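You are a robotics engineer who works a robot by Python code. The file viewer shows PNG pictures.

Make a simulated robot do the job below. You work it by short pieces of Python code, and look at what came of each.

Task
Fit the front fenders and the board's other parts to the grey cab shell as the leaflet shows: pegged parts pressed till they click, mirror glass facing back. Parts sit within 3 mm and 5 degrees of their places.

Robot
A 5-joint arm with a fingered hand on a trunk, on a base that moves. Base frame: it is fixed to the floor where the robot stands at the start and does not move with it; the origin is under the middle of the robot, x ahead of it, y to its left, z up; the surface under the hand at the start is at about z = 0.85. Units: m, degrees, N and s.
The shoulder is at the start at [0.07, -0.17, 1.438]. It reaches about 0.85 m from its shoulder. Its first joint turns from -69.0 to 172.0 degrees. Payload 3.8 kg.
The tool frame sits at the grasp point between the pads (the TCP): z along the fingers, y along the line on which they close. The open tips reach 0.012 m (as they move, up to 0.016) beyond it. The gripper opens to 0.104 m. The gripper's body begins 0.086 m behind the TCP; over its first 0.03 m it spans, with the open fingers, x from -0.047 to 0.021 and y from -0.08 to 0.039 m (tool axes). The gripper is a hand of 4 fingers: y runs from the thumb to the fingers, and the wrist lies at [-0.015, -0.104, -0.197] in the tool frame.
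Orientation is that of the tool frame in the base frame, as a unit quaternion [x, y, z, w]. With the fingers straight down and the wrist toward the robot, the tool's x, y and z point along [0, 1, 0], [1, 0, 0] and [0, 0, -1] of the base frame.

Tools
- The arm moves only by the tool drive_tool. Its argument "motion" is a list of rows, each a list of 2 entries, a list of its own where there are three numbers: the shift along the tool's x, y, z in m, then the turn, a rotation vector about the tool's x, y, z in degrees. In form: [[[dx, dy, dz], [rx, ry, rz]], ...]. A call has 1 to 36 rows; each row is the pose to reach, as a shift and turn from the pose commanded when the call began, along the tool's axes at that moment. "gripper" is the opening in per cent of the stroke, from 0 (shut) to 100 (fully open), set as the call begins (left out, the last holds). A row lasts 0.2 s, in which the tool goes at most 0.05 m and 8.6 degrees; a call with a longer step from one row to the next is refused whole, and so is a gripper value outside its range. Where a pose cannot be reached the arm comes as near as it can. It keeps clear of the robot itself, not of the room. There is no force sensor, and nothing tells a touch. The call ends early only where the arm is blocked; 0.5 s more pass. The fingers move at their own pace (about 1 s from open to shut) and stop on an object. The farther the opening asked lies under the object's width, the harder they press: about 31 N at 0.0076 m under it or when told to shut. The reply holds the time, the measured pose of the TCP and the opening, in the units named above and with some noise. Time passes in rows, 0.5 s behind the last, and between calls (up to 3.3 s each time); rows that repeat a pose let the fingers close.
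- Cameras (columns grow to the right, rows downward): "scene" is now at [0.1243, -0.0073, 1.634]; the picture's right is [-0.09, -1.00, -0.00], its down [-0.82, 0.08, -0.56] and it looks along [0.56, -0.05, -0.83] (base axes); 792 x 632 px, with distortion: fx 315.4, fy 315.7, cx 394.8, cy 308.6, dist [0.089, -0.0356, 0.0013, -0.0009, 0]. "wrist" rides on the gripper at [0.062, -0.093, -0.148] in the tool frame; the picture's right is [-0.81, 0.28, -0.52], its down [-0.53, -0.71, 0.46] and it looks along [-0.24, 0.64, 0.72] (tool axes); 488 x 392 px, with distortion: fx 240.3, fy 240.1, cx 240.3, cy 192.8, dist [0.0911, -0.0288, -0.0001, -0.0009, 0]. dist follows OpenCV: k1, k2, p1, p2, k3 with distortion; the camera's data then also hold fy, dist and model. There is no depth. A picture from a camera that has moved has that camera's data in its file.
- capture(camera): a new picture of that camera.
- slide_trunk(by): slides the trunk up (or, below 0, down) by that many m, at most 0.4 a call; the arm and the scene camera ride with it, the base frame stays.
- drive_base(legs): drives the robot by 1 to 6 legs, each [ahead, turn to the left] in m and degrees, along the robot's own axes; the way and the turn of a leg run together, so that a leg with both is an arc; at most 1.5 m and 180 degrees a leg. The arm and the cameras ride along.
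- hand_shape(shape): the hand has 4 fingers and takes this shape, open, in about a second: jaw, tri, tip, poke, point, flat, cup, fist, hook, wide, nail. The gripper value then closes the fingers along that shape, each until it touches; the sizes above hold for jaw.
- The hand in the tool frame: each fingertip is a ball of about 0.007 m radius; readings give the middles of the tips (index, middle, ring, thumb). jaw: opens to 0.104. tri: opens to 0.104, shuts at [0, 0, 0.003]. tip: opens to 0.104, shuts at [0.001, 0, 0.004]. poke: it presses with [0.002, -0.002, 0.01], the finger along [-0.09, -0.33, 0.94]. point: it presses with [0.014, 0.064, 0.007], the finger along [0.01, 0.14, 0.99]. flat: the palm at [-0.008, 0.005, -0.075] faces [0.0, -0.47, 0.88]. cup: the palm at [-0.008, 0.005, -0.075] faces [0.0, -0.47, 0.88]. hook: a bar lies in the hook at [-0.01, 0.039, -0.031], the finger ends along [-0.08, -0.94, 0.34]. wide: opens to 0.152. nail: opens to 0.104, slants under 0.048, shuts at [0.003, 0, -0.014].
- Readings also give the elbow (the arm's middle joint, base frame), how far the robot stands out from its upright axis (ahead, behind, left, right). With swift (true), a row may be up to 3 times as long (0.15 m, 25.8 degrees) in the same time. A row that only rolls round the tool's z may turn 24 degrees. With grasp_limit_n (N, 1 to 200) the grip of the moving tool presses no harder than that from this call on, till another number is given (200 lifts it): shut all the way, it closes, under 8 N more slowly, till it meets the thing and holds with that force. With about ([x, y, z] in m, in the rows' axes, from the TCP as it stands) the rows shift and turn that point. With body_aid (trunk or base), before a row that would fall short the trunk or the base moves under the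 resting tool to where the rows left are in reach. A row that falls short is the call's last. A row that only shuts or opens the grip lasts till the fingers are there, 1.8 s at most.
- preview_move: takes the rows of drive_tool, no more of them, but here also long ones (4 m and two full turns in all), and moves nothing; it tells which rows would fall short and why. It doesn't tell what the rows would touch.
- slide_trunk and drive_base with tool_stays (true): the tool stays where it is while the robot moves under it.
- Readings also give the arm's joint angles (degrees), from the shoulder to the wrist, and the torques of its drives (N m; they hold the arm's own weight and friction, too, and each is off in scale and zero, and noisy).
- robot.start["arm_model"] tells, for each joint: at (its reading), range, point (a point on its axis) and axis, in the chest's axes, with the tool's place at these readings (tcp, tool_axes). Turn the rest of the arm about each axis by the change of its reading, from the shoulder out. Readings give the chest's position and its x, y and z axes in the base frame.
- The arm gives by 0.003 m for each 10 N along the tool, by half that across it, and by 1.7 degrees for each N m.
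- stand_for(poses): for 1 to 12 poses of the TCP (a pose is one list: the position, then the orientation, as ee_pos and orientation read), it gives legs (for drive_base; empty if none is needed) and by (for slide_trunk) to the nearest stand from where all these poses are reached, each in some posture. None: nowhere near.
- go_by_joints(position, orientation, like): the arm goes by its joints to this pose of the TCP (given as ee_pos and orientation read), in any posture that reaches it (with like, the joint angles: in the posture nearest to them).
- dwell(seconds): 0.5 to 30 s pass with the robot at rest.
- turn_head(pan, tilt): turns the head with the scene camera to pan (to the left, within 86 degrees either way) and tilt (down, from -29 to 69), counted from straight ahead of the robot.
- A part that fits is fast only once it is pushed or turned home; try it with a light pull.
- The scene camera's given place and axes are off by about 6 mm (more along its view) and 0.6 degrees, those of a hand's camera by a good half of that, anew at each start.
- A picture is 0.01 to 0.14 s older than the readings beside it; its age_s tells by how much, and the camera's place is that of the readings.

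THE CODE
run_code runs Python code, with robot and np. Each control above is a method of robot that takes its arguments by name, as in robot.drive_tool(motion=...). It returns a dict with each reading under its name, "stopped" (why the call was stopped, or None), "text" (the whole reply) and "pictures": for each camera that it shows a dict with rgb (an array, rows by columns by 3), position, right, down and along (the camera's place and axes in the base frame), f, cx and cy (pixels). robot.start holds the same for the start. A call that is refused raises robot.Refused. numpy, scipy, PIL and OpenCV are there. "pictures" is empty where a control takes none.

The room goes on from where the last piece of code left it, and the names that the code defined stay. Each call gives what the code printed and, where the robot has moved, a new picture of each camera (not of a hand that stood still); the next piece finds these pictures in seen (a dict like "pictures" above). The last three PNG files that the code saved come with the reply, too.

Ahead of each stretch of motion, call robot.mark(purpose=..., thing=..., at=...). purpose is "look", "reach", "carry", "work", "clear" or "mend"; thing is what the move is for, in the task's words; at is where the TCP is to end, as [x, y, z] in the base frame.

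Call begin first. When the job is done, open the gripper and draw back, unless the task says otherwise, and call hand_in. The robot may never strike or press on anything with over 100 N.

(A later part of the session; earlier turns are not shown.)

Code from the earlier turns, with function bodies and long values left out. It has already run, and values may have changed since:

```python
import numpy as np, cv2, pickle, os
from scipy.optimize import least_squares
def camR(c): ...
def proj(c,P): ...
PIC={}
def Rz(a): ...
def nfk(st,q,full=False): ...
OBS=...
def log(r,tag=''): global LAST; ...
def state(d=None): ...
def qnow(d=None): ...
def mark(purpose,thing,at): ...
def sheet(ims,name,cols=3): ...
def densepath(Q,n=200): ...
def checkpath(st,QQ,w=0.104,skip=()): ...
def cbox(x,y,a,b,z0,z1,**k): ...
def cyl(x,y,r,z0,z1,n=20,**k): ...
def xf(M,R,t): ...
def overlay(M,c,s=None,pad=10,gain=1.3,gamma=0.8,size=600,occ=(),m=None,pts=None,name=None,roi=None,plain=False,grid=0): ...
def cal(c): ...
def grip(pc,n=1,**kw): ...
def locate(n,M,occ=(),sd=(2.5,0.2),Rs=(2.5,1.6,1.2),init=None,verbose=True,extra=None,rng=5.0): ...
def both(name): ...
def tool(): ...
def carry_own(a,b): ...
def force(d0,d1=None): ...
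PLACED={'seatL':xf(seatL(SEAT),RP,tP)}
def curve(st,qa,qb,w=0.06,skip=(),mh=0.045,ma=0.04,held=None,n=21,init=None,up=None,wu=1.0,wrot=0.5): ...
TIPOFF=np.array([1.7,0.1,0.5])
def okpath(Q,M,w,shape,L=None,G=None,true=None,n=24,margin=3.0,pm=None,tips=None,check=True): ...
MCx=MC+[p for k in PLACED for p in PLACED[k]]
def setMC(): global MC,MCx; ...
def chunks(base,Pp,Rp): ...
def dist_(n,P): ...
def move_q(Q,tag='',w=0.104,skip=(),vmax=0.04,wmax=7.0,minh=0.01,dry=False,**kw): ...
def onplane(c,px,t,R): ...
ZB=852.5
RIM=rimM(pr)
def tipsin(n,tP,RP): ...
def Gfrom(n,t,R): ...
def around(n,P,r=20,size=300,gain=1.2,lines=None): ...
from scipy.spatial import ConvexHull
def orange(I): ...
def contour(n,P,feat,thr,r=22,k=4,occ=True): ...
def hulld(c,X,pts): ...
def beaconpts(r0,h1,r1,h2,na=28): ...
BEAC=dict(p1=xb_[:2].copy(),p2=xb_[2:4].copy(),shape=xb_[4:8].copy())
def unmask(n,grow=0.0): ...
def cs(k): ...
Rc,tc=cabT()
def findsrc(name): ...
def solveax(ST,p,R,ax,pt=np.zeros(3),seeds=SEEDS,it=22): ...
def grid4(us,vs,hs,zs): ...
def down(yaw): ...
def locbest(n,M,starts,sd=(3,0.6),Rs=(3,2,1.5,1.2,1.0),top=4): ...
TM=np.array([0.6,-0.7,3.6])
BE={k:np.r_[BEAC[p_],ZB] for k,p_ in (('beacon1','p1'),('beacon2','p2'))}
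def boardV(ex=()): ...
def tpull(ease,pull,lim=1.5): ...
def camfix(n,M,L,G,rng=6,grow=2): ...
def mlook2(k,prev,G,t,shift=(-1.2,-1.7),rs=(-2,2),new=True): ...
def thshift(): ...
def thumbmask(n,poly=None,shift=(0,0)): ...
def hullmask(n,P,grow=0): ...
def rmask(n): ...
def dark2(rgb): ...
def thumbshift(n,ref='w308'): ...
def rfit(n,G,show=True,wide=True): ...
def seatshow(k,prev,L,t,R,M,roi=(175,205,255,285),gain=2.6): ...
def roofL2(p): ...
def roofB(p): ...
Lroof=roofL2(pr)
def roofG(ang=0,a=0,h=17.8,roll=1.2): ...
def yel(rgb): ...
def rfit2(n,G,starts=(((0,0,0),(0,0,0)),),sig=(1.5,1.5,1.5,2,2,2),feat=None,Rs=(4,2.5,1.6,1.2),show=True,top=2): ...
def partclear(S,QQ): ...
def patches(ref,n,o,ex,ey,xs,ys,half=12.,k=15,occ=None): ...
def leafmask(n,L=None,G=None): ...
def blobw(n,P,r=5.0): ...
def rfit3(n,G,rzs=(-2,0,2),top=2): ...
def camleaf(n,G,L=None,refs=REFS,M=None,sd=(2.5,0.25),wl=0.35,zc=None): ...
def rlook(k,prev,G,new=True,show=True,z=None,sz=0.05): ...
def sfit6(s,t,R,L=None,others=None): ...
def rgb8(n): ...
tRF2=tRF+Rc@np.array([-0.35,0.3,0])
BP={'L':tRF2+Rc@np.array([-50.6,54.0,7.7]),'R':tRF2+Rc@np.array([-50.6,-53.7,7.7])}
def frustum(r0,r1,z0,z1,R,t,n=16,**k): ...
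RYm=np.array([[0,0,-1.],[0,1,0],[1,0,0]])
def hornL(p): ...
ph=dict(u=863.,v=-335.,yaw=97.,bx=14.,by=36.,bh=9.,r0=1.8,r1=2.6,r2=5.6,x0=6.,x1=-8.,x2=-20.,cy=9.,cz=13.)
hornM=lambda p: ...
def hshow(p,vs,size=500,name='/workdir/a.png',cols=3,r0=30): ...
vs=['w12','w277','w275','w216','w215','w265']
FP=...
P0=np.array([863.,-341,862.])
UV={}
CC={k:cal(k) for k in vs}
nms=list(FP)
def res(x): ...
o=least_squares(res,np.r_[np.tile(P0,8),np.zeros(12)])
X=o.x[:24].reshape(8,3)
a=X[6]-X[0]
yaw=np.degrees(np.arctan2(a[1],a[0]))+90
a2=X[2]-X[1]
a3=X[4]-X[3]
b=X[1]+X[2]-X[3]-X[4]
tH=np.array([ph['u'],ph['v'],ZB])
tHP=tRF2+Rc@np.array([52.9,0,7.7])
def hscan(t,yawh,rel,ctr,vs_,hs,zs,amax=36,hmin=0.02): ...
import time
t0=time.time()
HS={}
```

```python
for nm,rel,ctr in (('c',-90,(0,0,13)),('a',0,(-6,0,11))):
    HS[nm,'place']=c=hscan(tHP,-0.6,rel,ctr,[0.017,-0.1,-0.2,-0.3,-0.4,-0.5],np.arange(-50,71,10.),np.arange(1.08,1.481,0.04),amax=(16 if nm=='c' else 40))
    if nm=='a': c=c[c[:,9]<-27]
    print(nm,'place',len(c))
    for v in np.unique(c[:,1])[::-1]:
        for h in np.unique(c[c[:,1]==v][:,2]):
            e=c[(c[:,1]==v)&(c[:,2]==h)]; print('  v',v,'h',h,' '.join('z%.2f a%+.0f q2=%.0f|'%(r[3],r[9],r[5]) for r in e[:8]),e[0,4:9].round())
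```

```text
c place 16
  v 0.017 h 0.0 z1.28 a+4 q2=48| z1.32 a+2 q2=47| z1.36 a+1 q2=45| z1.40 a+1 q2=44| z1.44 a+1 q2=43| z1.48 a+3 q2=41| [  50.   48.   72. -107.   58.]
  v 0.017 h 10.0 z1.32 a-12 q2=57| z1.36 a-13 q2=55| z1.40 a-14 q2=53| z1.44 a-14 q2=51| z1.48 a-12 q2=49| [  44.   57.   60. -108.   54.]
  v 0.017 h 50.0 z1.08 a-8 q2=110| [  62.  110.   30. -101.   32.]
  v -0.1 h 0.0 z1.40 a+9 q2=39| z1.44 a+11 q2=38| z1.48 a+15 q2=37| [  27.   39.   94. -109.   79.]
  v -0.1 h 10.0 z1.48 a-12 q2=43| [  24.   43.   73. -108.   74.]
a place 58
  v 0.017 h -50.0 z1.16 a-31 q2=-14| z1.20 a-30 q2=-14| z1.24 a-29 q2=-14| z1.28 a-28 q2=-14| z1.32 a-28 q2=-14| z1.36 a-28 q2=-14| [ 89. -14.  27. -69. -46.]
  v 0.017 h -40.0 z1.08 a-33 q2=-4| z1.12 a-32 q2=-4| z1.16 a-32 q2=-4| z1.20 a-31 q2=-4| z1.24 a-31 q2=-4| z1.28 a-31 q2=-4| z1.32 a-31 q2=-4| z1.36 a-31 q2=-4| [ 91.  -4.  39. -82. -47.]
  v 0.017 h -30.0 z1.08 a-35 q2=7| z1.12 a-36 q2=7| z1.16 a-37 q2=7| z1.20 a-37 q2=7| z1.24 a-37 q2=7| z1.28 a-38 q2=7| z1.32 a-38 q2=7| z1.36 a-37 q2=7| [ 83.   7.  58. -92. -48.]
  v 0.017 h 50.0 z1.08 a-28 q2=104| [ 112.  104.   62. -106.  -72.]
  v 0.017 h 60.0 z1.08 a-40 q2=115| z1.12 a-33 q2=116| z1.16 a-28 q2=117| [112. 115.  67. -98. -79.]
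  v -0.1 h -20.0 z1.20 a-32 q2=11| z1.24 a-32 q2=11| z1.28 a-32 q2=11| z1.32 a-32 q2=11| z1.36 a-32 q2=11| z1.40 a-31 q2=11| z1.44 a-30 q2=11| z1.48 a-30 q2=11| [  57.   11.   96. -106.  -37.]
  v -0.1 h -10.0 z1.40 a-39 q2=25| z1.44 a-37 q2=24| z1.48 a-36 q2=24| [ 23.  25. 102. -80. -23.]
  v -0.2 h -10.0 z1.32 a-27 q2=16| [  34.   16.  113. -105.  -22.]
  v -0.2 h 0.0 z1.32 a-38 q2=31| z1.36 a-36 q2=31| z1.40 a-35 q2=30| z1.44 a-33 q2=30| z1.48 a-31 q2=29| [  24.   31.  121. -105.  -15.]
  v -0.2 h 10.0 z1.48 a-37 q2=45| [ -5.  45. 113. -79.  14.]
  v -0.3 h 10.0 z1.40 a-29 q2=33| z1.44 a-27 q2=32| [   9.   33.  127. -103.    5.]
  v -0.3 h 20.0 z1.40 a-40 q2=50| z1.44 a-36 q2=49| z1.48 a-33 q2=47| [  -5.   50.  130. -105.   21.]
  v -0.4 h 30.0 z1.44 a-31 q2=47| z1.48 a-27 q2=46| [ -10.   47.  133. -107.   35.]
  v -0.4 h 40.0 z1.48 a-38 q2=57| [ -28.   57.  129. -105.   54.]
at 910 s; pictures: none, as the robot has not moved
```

```python
mark('clear','roof',tool()[0]+[0,0,0.04])
r=grip(52,1,grasp_limit_n=200)
r=log(robot.slide_trunk(by=0.04),'trunk'); print(state(),qnow())
PLACED['roof']=xf(Lroof,Rc,tRF2); setMC()
both('349'); n='w349'; PIC[n]['own']=carry_own('w348',n); unmask(n,0)
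camfix(n,MCx,None,None)
overlay(MCx,n,size=1200,name='/workdir/a.png',roi=(0,100,400,392),gain=1.3)
print(findsrc('curve')); print(findsrc('envd'))
st_=state()
for nm,t in list(BE.items())+list(BP.items()):
    c=solveax(np.array([[st_[0],st_[1],st_[2],z] for z in np.arange(1.26,1.49,0.02)]),(t+[0,0,11.5+3.6])/1000,down(0),[0,0,1]); c=c[c[:,5]<80]
    print(nm); print(c[:,3:].round(2)[::2 if nm[0]=='b' else 1])
```

```text
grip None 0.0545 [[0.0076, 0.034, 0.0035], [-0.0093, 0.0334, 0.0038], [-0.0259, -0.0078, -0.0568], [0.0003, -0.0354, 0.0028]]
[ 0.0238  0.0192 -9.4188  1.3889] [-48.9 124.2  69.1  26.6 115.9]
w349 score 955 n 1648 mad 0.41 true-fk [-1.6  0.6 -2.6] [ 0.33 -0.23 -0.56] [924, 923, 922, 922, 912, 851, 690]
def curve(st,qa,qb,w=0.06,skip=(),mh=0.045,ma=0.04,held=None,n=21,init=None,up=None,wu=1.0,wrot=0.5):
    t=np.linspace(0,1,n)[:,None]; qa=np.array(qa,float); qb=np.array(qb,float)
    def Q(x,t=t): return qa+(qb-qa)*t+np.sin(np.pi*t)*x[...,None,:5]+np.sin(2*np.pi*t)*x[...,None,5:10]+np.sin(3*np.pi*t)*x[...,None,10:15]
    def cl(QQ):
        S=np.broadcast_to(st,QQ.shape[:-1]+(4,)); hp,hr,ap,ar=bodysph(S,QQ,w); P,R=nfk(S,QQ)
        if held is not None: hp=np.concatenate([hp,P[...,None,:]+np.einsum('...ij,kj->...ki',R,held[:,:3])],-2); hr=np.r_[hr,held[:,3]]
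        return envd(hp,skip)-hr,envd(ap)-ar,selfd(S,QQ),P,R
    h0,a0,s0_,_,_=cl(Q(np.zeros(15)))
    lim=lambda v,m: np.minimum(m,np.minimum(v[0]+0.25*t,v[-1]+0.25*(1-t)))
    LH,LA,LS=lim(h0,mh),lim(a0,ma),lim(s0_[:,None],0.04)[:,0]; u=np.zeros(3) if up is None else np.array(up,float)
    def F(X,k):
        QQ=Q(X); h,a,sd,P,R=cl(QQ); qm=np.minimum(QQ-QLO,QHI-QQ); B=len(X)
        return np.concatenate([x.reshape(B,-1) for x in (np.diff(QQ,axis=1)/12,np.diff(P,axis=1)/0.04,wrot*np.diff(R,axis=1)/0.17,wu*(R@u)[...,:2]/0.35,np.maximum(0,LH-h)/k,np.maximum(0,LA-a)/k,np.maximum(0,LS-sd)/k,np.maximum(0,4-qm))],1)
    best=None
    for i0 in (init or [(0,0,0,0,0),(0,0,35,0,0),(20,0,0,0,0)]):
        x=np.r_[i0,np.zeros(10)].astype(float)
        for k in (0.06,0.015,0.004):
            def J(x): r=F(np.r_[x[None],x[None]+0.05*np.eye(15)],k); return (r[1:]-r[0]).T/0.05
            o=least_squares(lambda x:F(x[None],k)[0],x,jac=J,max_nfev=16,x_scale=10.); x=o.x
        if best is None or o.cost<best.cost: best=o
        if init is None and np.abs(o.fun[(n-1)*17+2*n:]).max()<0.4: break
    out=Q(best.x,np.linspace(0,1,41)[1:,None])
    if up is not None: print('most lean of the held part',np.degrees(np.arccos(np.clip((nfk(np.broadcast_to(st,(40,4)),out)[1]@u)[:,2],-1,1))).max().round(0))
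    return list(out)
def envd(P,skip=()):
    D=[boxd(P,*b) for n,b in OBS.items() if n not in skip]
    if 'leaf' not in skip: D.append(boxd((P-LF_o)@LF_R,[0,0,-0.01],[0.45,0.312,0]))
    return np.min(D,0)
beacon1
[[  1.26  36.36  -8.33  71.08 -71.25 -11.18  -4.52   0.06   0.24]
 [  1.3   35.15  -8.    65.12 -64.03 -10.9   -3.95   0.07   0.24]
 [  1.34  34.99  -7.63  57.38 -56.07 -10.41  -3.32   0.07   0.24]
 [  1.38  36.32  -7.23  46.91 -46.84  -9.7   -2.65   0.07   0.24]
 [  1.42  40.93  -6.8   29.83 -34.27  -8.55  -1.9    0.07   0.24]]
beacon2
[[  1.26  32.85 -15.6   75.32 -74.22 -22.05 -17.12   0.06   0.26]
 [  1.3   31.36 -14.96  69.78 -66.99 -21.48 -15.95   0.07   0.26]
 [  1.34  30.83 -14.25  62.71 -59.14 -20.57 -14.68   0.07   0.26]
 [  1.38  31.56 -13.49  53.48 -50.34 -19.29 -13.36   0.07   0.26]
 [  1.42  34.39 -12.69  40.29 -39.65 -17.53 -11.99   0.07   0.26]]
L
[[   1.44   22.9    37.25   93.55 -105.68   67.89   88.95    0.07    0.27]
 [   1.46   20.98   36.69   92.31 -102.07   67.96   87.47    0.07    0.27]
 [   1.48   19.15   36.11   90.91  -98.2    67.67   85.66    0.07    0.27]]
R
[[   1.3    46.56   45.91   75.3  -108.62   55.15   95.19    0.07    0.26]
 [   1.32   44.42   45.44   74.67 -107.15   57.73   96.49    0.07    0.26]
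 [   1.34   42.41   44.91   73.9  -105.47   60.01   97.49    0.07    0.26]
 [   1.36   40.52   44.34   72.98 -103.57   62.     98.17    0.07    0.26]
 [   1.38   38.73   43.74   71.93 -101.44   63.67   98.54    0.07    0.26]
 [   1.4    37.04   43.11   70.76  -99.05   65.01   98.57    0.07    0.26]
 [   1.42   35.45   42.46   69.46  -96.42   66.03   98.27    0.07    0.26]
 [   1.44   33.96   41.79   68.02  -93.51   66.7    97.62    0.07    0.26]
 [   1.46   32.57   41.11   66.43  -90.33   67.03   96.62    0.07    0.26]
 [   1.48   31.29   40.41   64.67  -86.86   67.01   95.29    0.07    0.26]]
at 912 s; pictures: scene, wrist, a.png
```

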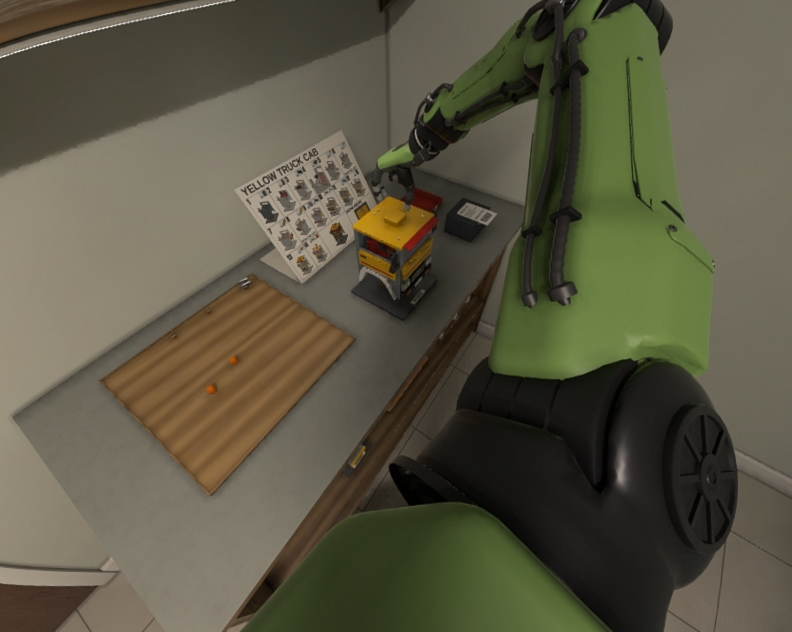

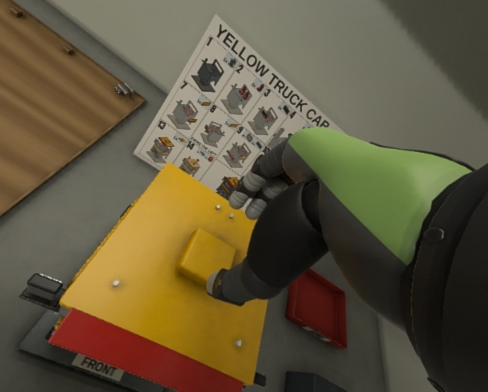

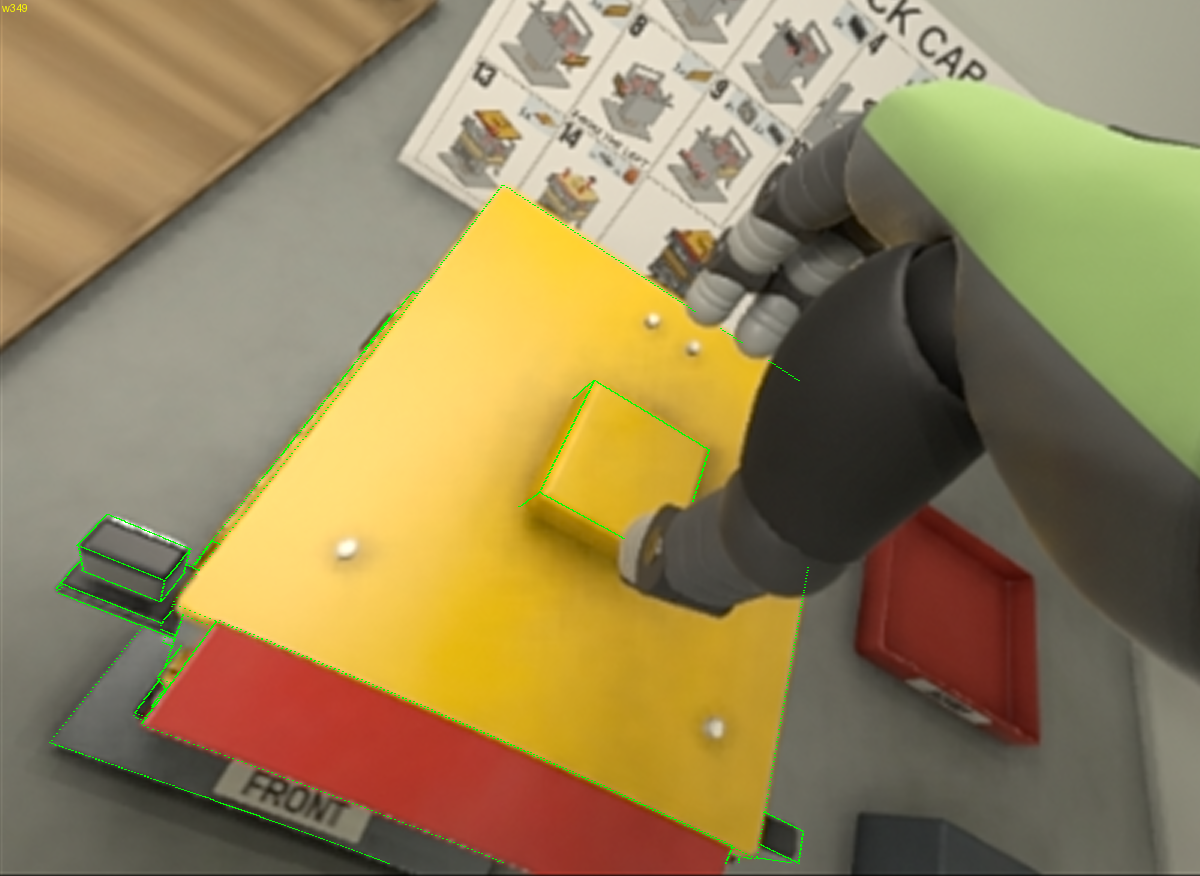

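```python
n='w349'; tR_=tRF2
def pegs(n,which='LRhk'):
    D={'L':(-50.5,54,11.2),'R':(-50.5,-53.7,11.2),'h':(52.9,9,11.2),'k':(52.9,-9,11.2)}; out={}
    for k in which:
        P=tRF2+Rc@np.array(D[k]); uv=blobw(n,P,r=4.5); c=cal(n); X=onplane(c,uv[None],P[2]/1000) if False else None
        d=rayof(c,uv); C=c['position']*1000; X=C+d*(P[2]-C[2])/d[2]; out[k]=(X-tRF2)@Rc; print(n,k,out[k].round(2),uv.round(1))
    return out
def rayof(c,uv):
    C=c['position']; o=least_squares(lambda x:proj(c,(C+c['along']+x[0]*c['right']+x[1]*c['down'])[None])[0]-uv,[0.,0.]); d=c['along']+o.x[0]*c['right']+o.x[1]*c['down']; return d/np.linalg.norm(d)
pegs(n)
st_=state(); zg=1.35
def vq(t,z,q0,pt,yaw=None):
    st=np.r_[state()[:3],z]
    def f(q): P,R=nfk(st,q); return np.r_[P*1000+R@pt-t,200*R[:2,2]]
    o=least_squares(f,np.array(q0,float),method='lm'); assert o.cost<1e-3; return o.x
BM=np.array([-0.4,1.5,3.5])   # where the beacon's axis lies between the three tips
qg=vq(BE['beacon1']+[0,0,11.5],zg,[35,-7.6,57,-56,-10],BM); print(qg)
Q=curve(st_,qnow(),qg,w=0.05,skip=(),mh=0.04)
P_,R_=nfk(np.broadcast_to(st_,(40,4)),np.array(Q)); print(np.c_[np.array(Q),P_*1000,R_[:,2,2]].round(1)[::3])
okpath(Q,MCx+boardV(),50,'tri',n=60)
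move_q(Q,'to beacon',w=0.055,dry=True); print(OBS.get('cab'),OBS.get('parts'))
```

```text
w349 L [-49.95  54.07  11.2 ] [115.6 282.3]
w349 R [-50.21 -53.81  11.2 ] [238.6 342.7]
w349 h [54.94  9.15 11.2 ] [217.8 206.2]
w349 k [54.77 -8.88 11.2 ] [231.4 215.2]
[ 34.7897  -7.5612  55.7012 -54.1754 -10.3442]
[[ -47.1  120.1   67.7   24.4  113.9  478.8 -625.4 1156.6   -1. ]
 [ -42.4  108.    64.8   17.5  107.9  431.  -702.8 1147.3   -1. ]
 [ -39.4   96.9   65.8    9.2  101.7  376.7 -736.7 1099.1   -1. ]
 [ -38.5   87.    72.    -0.9   94.9  334.2 -717.5 1027.1   -1. ]
 [ -38.8   77.9   82.9  -12.5   87.2  309.  -652.7  959.7   -1. ]
 [ -38.5   69.    96.2  -24.6   78.2  301.8 -564.1  920.9   -1. ]
 [ -35.8   59.5  108.5  -36.2   67.8  314.6 -480.8  917.5   -1. ]
 [ -29.4   49.   116.9  -45.9   56.2  347.2 -422.6  937.1   -1. ]
 [ -19.6   37.9  119.4  -53.    43.8  396.5 -390.2  961.    -1. ]
 [  -7.5   26.6  115.3  -57.2   31.4  459.7 -369.2  975.7   -1. ]
 [   5.    16.1  105.3  -58.8   19.5  531.1 -342.   976.2   -1. ]
 [  16.5    6.9   91.   -58.4    8.7  598.8 -297.   961.8   -1. ]
 [  26.3   -0.8   74.   -56.6   -1.2  648.2 -232.4  935.1   -1. ]
 [  34.8   -7.6   55.7  -54.2  -10.3  672.2 -152.1  906.4   -1. ]]
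room {} qm 15.4
Traceback (most recent call last):
  File "code768", line 21, in <module>
    move_q(Q,'to beacon',w=0.055,dry=True); print(OBS.get('cab'),OBS.get('parts'))
    ~~~~~~^^^^^^^^^^^^^^^^^^^^^^^^^^^^^^^^
  File "code369", line 6, in move_q
    base,Pp,Rp,QQ=rows_q(Q,vmax,wmax); ck=checkpath(state(),QQ,w,skip); ch=list(chunks(base,Pp,Rp)); ck['arm']=round(armfine(state(),densepath([qnow()]+list(QQ),40)),3)
                                                                           ~~~~^^^^^^^^^^^^^^^^^^^^
TypeError: 'int' object is not callable
at 912 s; pictures: none, as the robot has not moved
```

```python
import traceback
for nm in ('chunks','rows_q','run_rows','checkpath','armfine'): print(findsrc(nm)); print()
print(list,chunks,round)
try: move_q(Q,'to beacon',w=0.055,dry=True)
except Exception: print(traceback.format_exc())
```

```text
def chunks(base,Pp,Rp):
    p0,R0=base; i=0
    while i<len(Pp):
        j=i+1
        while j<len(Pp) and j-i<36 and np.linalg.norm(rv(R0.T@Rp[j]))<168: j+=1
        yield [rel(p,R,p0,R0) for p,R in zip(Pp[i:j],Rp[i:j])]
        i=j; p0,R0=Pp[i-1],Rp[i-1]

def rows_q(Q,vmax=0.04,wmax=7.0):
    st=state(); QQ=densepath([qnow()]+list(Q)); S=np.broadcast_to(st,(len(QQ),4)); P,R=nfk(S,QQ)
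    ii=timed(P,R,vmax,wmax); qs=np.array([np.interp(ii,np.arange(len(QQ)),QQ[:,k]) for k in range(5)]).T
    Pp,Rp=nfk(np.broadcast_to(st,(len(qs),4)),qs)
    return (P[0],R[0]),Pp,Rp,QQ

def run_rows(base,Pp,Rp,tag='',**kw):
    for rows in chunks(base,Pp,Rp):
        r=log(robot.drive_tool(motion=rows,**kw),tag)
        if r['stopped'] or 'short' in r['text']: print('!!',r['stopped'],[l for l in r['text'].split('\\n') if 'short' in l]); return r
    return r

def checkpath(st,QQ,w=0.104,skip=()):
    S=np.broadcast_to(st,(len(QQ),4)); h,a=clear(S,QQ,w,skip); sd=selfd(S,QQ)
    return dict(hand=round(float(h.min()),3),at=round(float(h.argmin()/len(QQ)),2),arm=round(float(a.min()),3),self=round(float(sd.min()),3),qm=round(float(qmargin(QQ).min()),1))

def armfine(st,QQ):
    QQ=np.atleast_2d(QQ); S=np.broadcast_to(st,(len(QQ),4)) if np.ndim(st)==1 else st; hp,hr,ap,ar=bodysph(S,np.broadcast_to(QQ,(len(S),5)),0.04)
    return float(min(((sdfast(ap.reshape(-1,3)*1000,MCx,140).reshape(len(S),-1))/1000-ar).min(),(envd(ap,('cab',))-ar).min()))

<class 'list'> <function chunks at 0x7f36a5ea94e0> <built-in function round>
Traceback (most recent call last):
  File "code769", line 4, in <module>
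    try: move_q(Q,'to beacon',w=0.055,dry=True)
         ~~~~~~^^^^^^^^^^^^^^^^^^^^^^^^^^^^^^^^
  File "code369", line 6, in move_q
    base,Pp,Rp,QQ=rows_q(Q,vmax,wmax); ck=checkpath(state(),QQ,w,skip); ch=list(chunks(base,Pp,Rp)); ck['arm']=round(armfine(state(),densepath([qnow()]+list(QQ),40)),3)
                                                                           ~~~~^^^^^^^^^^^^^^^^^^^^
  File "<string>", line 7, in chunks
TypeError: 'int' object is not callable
at 912 s; pictures: none, as the robot has not moved
```

```python
print(findsrc('rel')); exec(findsrc('rel'),globals())
import ast,types,dis
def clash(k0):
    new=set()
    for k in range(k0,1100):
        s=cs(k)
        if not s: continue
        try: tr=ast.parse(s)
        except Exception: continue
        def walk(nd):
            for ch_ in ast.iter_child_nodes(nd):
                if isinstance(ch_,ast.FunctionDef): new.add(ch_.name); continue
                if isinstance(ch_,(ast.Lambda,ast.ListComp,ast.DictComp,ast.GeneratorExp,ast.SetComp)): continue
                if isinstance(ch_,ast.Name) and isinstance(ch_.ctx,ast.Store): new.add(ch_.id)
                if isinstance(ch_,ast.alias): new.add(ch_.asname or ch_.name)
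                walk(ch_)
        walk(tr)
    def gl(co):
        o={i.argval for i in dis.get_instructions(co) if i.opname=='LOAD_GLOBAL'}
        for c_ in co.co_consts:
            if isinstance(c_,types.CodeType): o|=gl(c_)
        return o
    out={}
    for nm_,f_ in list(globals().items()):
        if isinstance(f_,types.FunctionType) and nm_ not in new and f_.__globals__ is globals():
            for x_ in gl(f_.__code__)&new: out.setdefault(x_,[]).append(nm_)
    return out
print(clash(752))
move_q(Q,'to beacon',w=0.055,dry=True); print(OBS.get('cab'),OBS.get('parts'))
```

```text
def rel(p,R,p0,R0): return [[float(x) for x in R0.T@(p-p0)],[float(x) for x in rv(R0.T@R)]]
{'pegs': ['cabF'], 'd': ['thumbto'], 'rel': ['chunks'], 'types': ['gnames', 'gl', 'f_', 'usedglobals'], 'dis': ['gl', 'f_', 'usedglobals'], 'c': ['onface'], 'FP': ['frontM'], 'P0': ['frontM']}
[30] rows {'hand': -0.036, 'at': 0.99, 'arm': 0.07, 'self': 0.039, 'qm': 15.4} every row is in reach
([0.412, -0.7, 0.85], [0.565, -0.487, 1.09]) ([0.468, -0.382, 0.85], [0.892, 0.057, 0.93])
at 912 s; pictures: scene, wrist
```

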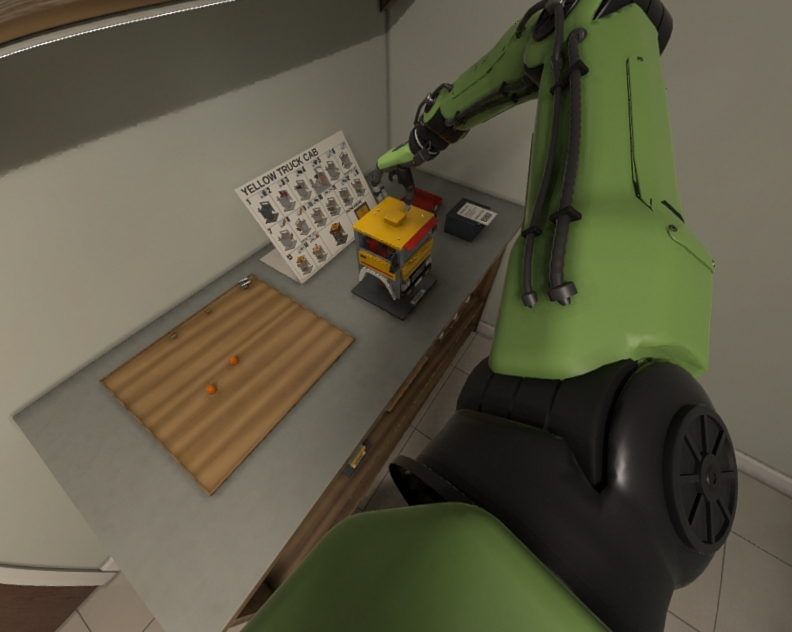

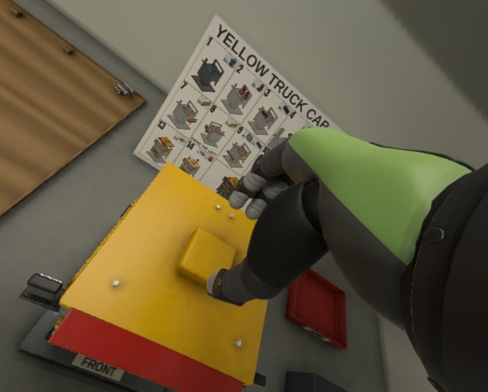

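```python
OBS['cab']=([0.40,-0.70,0.85],[0.565,-0.487,1.112]); OBS['parts']=([0.468,-0.382,0.85],[0.892,0.057,0.875])
CV=[]
for ini in [(30,0,0,0,0),(30,0,30,-30,0),(45,0,20,-40,0),(10,10,50,-30,0),(15,25,30,0,0),(0,0,35,0,0)]:
    Q_=curve(st_,qnow(),qg,w=0.05,skip=(),mh=0.035,init=[ini]); P_,R_=nfk(np.broadcast_to(st_,(40,4)),np.array(Q_)); ck=checkpath(st_,densepath([qnow()]+Q_),0.05)
    CV.append(Q_); print(ini,'len',np.linalg.norm(np.diff(P_,axis=0),axis=1).sum().round(2),'joint travel',np.abs(np.diff(Q_,axis=0)).sum(0).round(),ck,'tilt',np.degrees(np.arccos(-R_[:,2,2])).max().round()); print((P_[4::7]*1000).round().tolist())
```

```text
(30, 0, 0, 0, 0) len 0.59 joint travel [ 80. 129.  83.  78. 124.] {'hand': 0.019, 'at': 0.99, 'arm': 0.073, 'self': 0.039, 'qm': 15.4} tilt 51.0
[[489.0, -551.0, 1177.0], [509.0, -474.0, 1177.0], [543.0, -418.0, 1118.0], [601.0, -354.0, 1039.0], [660.0, -267.0, 970.0], [672.0, -152.0, 906.0]]
(30, 0, 30, -30, 0) len 0.59 joint travel [ 80. 129.  83.  78. 124.] {'hand': 0.019, 'at': 0.99, 'arm': 0.073, 'self': 0.039, 'qm': 15.4} tilt 51.0
[[489.0, -551.0, 1177.0], [509.0, -474.0, 1177.0], [543.0, -418.0, 1118.0], [601.0, -354.0, 1039.0], [660.0, -267.0, 970.0], [672.0, -152.0, 906.0]]
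(45, 0, 20, -40, 0) len 0.59 joint travel [ 80. 129.  83.  78. 124.] {'hand': 0.019, 'at': 0.99, 'arm': 0.073, 'self': 0.039, 'qm': 15.4} tilt 51.0
[[489.0, -551.0, 1177.0], [509.0, -474.0, 1177.0], [543.0, -418.0, 1118.0], [601.0, -354.0, 1039.0], [660.0, -267.0, 970.0], [672.0, -152.0, 906.0]]
(10, 10, 50, -30, 0) len 0.59 joint travel [ 80. 129.  83.  78. 124.] {'hand': 0.019, 'at': 0.99, 'arm': 0.073, 'self': 0.039, 'qm': 15.4} tilt 51.0
[[489.0, -551.0, 1177.0], [509.0, -474.0, 1177.0], [543.0, -418.0, 1118.0], [601.0, -354.0, 1039.0], [660.0, -267.0, 970.0], [672.0, -152.0, 906.0]]
(15, 25, 30, 0, 0) len 0.59 joint travel [ 80. 129.  83.  78. 124.] {'hand': 0.019, 'at': 0.99, 'arm': 0.073, 'self': 0.039, 'qm': 15.4} tilt 51.0
[[489.0, -551.0, 1177.0], [509.0, -474.0, 1177.0], [543.0, -418.0, 1118.0], [601.0, -354.0, 1039.0], [660.0, -267.0, 970.0], [672.0, -152.0, 906.0]]
(0, 0, 35, 0, 0) len 0.59 joint travel [ 80. 129.  83.  78. 124.] {'hand': 0.019, 'at': 0.99, 'arm': 0.073, 'self': 0.039, 'qm': 15.4} tilt 51.0
[[489.0, -551.0, 1177.0], [509.0, -474.0, 1177.0], [543.0, -418.0, 1118.0], [601.0, -354.0, 1039.0], [660.0, -267.0, 970.0], [672.0, -152.0, 906.0]]
at 912 s; pictures: none, as the robot has not moved
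```

```python
Q=CV[0]; okpath(Q,MCx+boardV(),50,'tri',n=60,margin=15)
mark('reach','beacon',(BE['beacon1']+[0,0,15])/1000)
r=move_q(Q,'to beacon',w=0.055,gripper=42); assert not r['stopped']; d_free=LAST
print(state(),qnow(),qg,r['fingertips'])
both('350'); n='w350'; PIC[n]['own']=np.zeros(6); unmask(n,0)
locate(n,boardV(),rng=7); locbest(n,boardV(),[(0,0,0),(1.5,0,0),(-1.5,0,0),(0,1.5,0),(0,-1.5,0),(0,0,1.5),(0,0,-1.5)],sd=(1.5,0.15),Rs=(2.5,1.6,1.2,1.0),top=3)
overlay(boardV()+MCx,n,size=1200,name='/workdir/a.png',roi=(0,0,488,392))
```

```text
room {} qm 15.4
[20] rows {'hand': 0.019, 'at': 0.99, 'arm': 0.07, 'self': 0.039, 'qm': 15.4} every row is in reach
t 916.5 stop None | st [ 0.0241  0.0185 -9.4245  1.3904] q [ 34.7  -7.5  55.4 -53.7 -10.3] 
  tcp [ 0.6725 -0.1532  0.9045] y [0.9985 0.0554 0.    ] z [ 0.  0. -1.] w 0.0422 tri
[ 0.0241  0.0185 -9.4245  1.3904] [ 34.7  -7.5  55.4 -53.7 -10.3] [ 34.7897  -7.5612  55.7012 -54.1754 -10.3442] [[0.0085, 0.0289, 0.0037], [-0.0089, 0.0285, 0.0035], [-0.0247, -0.0067, -0.0548], [0.0, -0.0296, 0.0033]]
w350 n 92 mad 0.44 true-cam [-0.  -0.5 -2.8] [-0.03 -0.01  0.23] true-ee [-0.3 -0.7 -1.6] true-fk [-0.  -0.5 -2.8]
w350 (1.5, 0, 0) score 41 n 102 mad 0.44 true-fk [ 0.2 -0.5 -3. ] [-0.07 -0.01  0.38]
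w350 (0, -1.5, 0) score 41 n 104 mad 0.42 true-fk [ 0.  -0.5 -2.8] [-0.02 -0.04  0.37]
w350 (0, 0, 1.5) score 40 n 103 mad 0.44 true-fk [ 0.  -0.5 -2.7] [-0.06 -0.02  0.37]
at 916 s; pictures: scene, wrist, a.png
```

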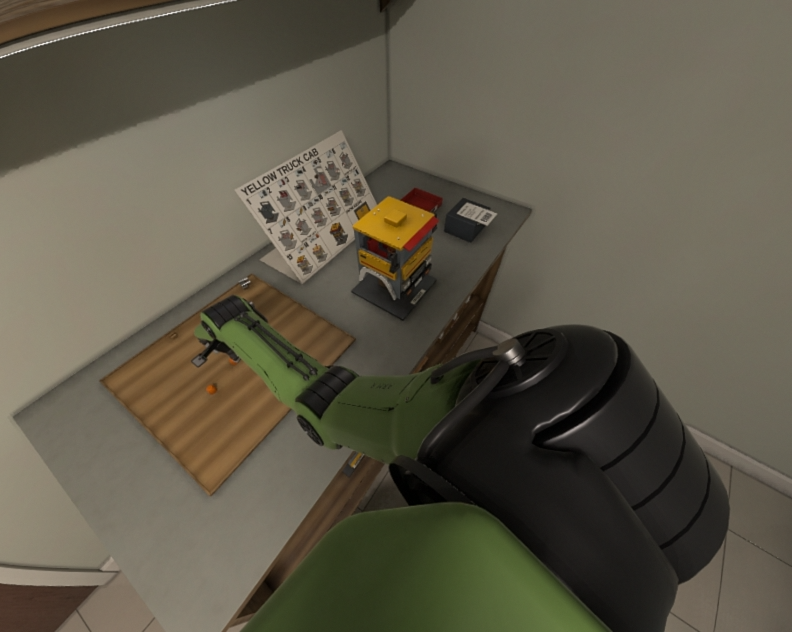

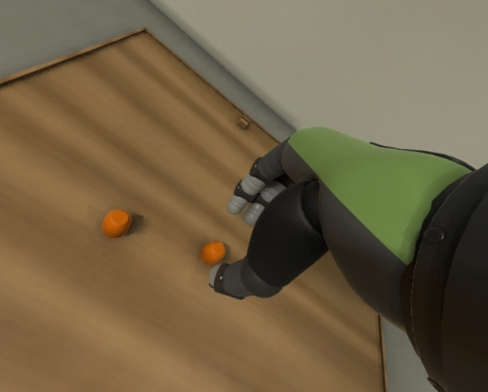

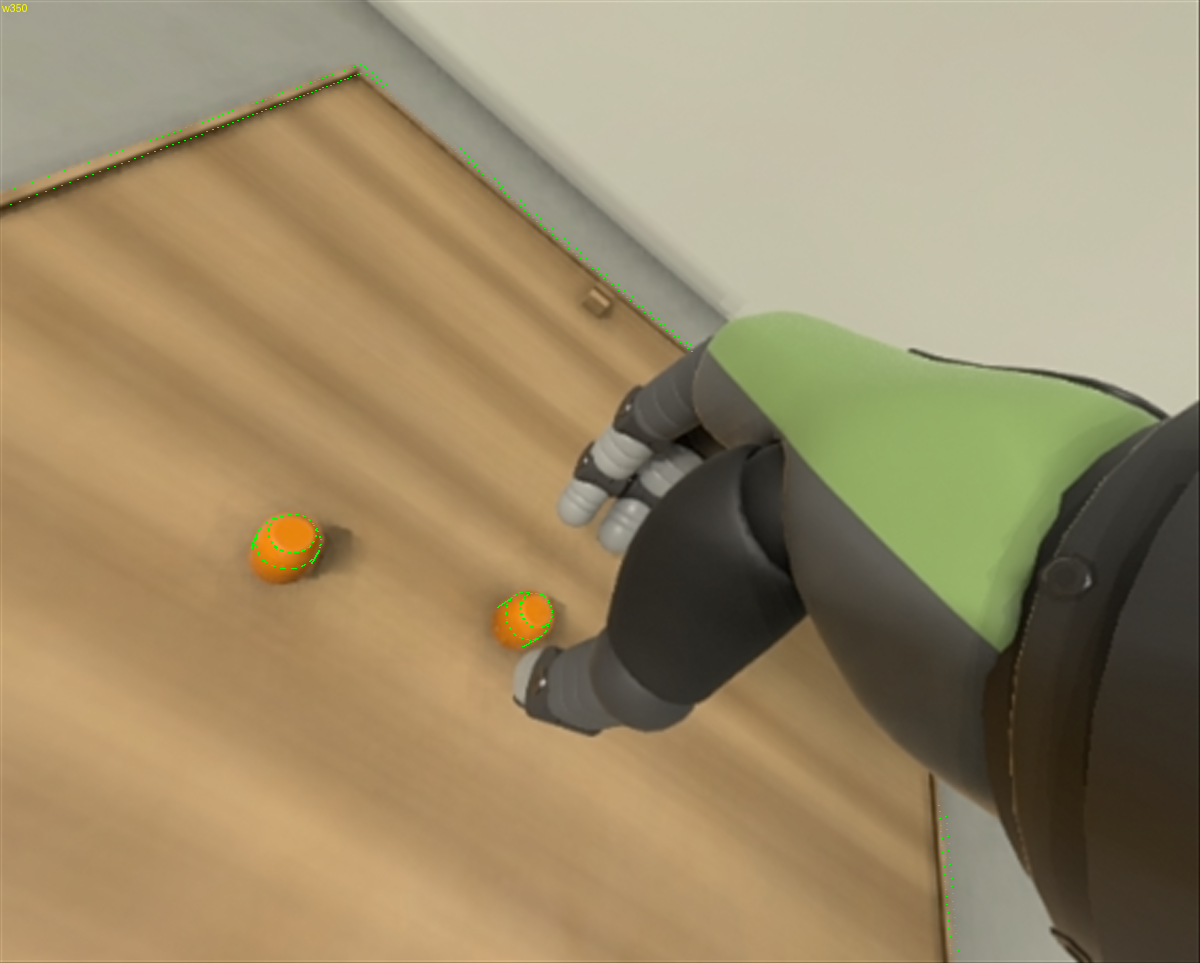

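```python
print(findsrc('hulld')); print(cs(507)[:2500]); print(findsrc('beacL'))
print(tipsin('w350',BE['beacon1'],np.eye(3)),Gfrom('w350',BE['beacon1'],np.eye(3))[0].round(2),TIPOFF)
around('w350',BE['beacon1']+[0,0,10],r=22,size=600,gain=1.3).save('/workdir/a.png')
```

```text
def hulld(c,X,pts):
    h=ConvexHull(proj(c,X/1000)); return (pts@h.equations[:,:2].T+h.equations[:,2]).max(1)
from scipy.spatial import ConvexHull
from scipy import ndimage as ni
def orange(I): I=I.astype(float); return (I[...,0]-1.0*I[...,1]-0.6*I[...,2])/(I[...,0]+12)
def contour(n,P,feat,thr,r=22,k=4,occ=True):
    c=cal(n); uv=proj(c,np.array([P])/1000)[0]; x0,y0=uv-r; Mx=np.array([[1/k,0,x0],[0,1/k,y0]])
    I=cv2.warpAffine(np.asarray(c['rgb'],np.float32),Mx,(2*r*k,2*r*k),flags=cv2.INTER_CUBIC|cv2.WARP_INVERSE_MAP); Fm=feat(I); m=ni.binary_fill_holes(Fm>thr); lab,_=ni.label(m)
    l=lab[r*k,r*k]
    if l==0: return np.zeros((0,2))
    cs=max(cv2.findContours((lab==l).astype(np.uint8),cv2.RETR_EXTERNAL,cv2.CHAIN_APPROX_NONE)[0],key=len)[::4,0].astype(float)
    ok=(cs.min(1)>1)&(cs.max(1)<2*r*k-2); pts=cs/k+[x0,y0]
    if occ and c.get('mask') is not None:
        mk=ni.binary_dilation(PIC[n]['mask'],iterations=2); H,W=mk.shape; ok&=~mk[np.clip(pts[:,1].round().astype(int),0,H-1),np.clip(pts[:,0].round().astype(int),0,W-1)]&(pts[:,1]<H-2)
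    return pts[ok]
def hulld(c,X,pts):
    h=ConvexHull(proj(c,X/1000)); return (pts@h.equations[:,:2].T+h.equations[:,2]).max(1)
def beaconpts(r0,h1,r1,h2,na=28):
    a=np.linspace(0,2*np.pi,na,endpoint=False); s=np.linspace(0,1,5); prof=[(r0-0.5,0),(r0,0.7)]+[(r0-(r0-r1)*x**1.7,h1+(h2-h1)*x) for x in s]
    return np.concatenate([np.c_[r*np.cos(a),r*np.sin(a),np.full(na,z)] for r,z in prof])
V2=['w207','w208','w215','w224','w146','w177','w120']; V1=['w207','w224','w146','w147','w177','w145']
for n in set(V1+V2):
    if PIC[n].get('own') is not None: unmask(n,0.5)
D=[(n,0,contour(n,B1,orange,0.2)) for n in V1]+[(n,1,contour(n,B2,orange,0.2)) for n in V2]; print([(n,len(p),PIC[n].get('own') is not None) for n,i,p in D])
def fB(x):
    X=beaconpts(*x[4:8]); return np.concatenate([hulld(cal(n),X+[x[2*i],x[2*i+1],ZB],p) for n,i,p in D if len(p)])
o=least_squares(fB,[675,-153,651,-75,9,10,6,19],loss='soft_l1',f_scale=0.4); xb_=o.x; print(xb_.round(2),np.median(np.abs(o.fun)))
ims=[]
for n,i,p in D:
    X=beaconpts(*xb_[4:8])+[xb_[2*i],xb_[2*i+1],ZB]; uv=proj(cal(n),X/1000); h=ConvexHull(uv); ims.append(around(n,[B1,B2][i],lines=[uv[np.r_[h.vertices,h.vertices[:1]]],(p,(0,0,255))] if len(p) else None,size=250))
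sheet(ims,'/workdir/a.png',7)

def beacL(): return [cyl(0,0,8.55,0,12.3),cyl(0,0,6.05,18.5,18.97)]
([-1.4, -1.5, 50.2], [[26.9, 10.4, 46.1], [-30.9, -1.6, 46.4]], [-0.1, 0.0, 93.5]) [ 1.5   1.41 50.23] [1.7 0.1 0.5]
at 916 s; pictures: a.png
```

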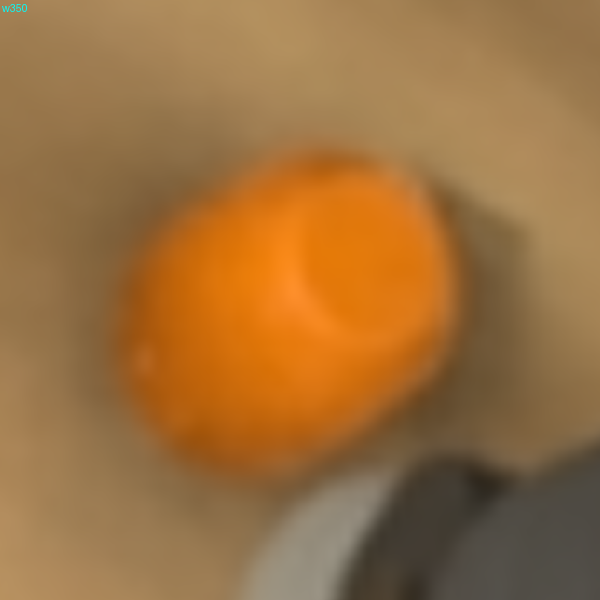

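```python
XB=beaconpts(*BEAC['shape'])
def beloc(n,keys,sd=(2,2,2)):
    """shift of the camera from the outlines of the standing beacons"""
    D=[(BE[k],contour(n,BE[k]+[0,0,10],orange,0.2,r=26)) for k in keys]; c=cal(n)
    f=lambda x:np.r_[np.concatenate([hulld(c,XB+t-x[:3],p)-x[3] for t,p in D])/0.5,x[:3]/np.array(sd),x[3]/0.1]
    o=least_squares(f,np.zeros(4),loss='soft_l1',f_scale=1.0); PIC[n]['own'][:3]+=camR(PIC[n]).T@o.x[:3]; print(n,'shift',o.x.round(2),[len(p) for t,p in D],'mad',np.median(np.abs(o.fun)).round(2)*0.5); return D
D_=beloc('w350',['beacon1','beacon2']); h_=np.mean([t[2] for t in tipsin('w350',BE['beacon1'],np.eye(3))[1]]); print(h_,Gfrom('w350',BE['beacon1'],np.eye(3))[0].round(2))
assert abs(h_-46.2)<1.5
r=log(robot.slide_trunk(by=-0.034),'trunk'); print(force(d_free),r['fingertips'])
both('351'); n='w351'; PIC[n]['own']=carry_own('w350',n); unmask(n,0); D_=beloc(n,['beacon1','beacon2'],sd=(1,1,1))
print(tipsin(n,BE['beacon1'],np.eye(3)),Gfrom(n,BE['beacon1'],np.eye(3))[0].round(2))
def beshow(n,t,R=np.eye(3),p=None,r=34,size=700,gain=1.3,more=()):
    uv=proj(cal(n),(XB@R.T+t)/1000); h=ConvexHull(uv); a_=np.linspace(0,2*np.pi,40); top=proj(cal(n),(np.c_[6.05*np.cos(a_),6.05*np.sin(a_),18.97+0*a_]@R.T+t)/1000)
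    return around(n,t+R@np.array([0,0,10.]),r=r,size=size,gain=gain,lines=[uv[np.r_[h.vertices,h.vertices[:1]]],top]+list(more))
sheet([beshow(n,BE['beacon1']),beshow(n,BE['beacon2'])],'/workdir/a.png',2)
```

```text
w350 shift [0.07 0.24 0.16 0.15] [70, 83] mad 0.18
46.35 [ 1.27  1.33 50.39]
[ 1.1 -0.4 -1. ] [[0.0085, 0.0289, 0.0037], [-0.0089, 0.0285, 0.0035], [-0.0247, -0.0067, -0.0548], [0.0, -0.0296, 0.0033]]
w351 shift [ 0.04 -1.21  2.06  0.19] [78, 96] mad 0.205
([-2.2, -0.7, 16.9], [[26.2, 11.0, 12.8], [-31.7, -0.6, 13.0]], [-0.1, -0.2, 93.1]) [ 0.61  2.16 16.92]
at 917 s; pictures: scene, wrist, a.png
```

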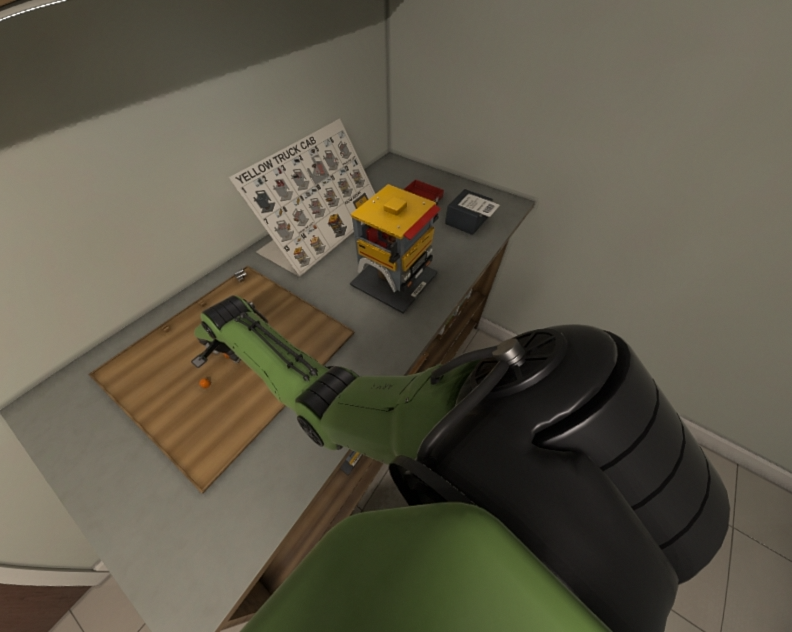

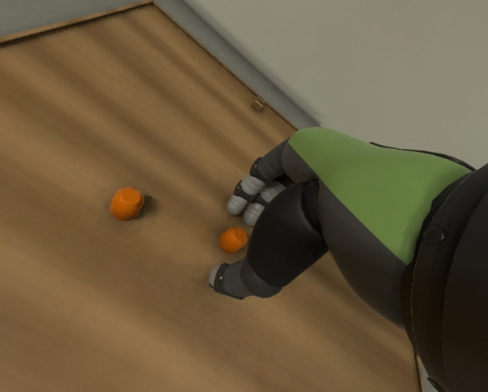

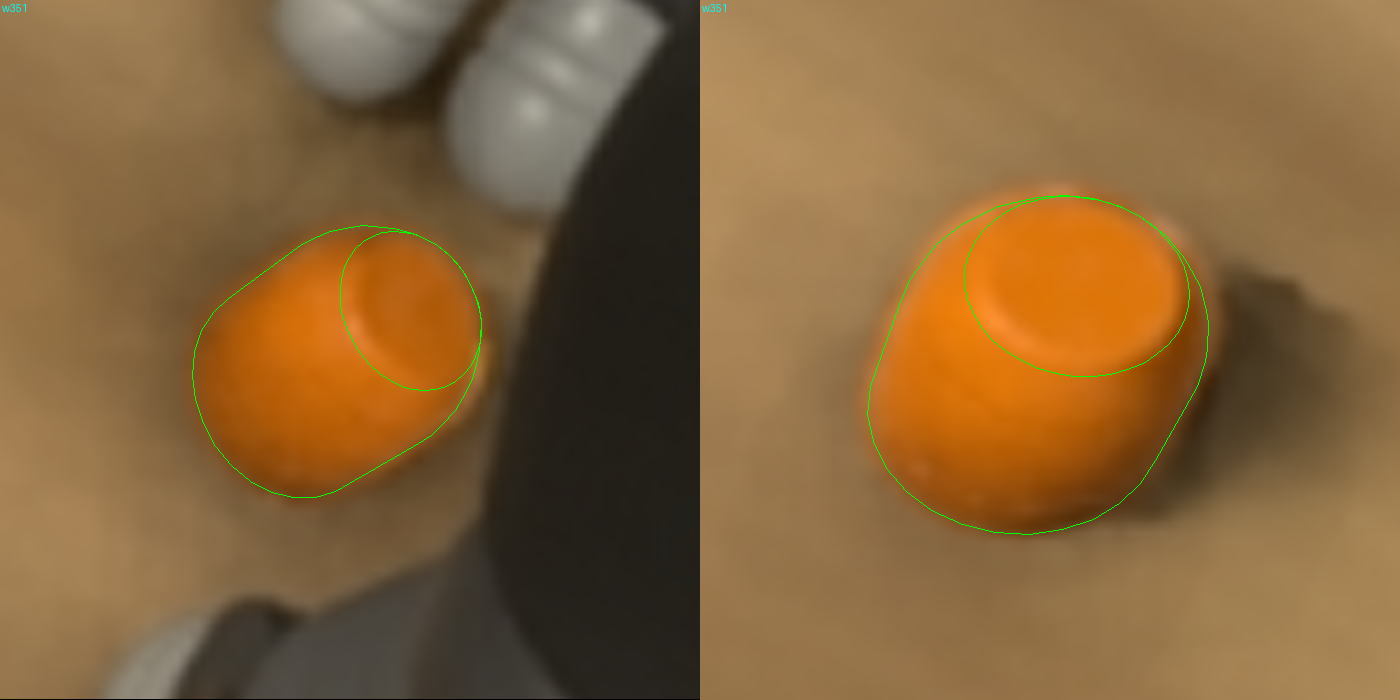

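```python
r=log(robot.slide_trunk(by=-0.0015),'trunk'); d_free=LAST
r=grip(0,1,grasp_limit_n=6); print(force(d_free))
both('352'); n='w352'; PIC[n]['own']=carry_own('w351',n); unmask(n,0)
D_=beloc(n,['beacon2'],sd=(0.7,0.7,0.7))
print(tipsin(n,BE['beacon1'],np.eye(3)),Gfrom(n,BE['beacon1'],np.eye(3))[0].round(2),LAST['fingertips'])
sheet([beshow(n,BE['beacon1']),beshow(n,BE['beacon2'])],'/workdir/a.png',2)
```

```text
grip None 0.0092 [[0.0092, 0.0069, 0.0035], [-0.0091, 0.0126, 0.0046], [-0.0247, -0.0071, -0.0586], [0.0011, -0.0138, 0.0025]]
[-0.4  0.5  0. ]
w352 shift [-0.39  1.19 -0.48  0.09] [98] mad 0.14
([-2.2, -0.9, 14.8], [[4.2, 10.4, 10.8], [-16.0, 1.2, 11.7]], [-0.1, -0.1, 93.1]) [ 0.77  2.18 14.79] [[0.0092, 0.0069, 0.0035], [-0.0091, 0.0126, 0.0046], [-0.0247, -0.0071, -0.0586], [0.0011, -0.0138, 0.0025]]
at 920 s; pictures: scene, wrist, a.png
```

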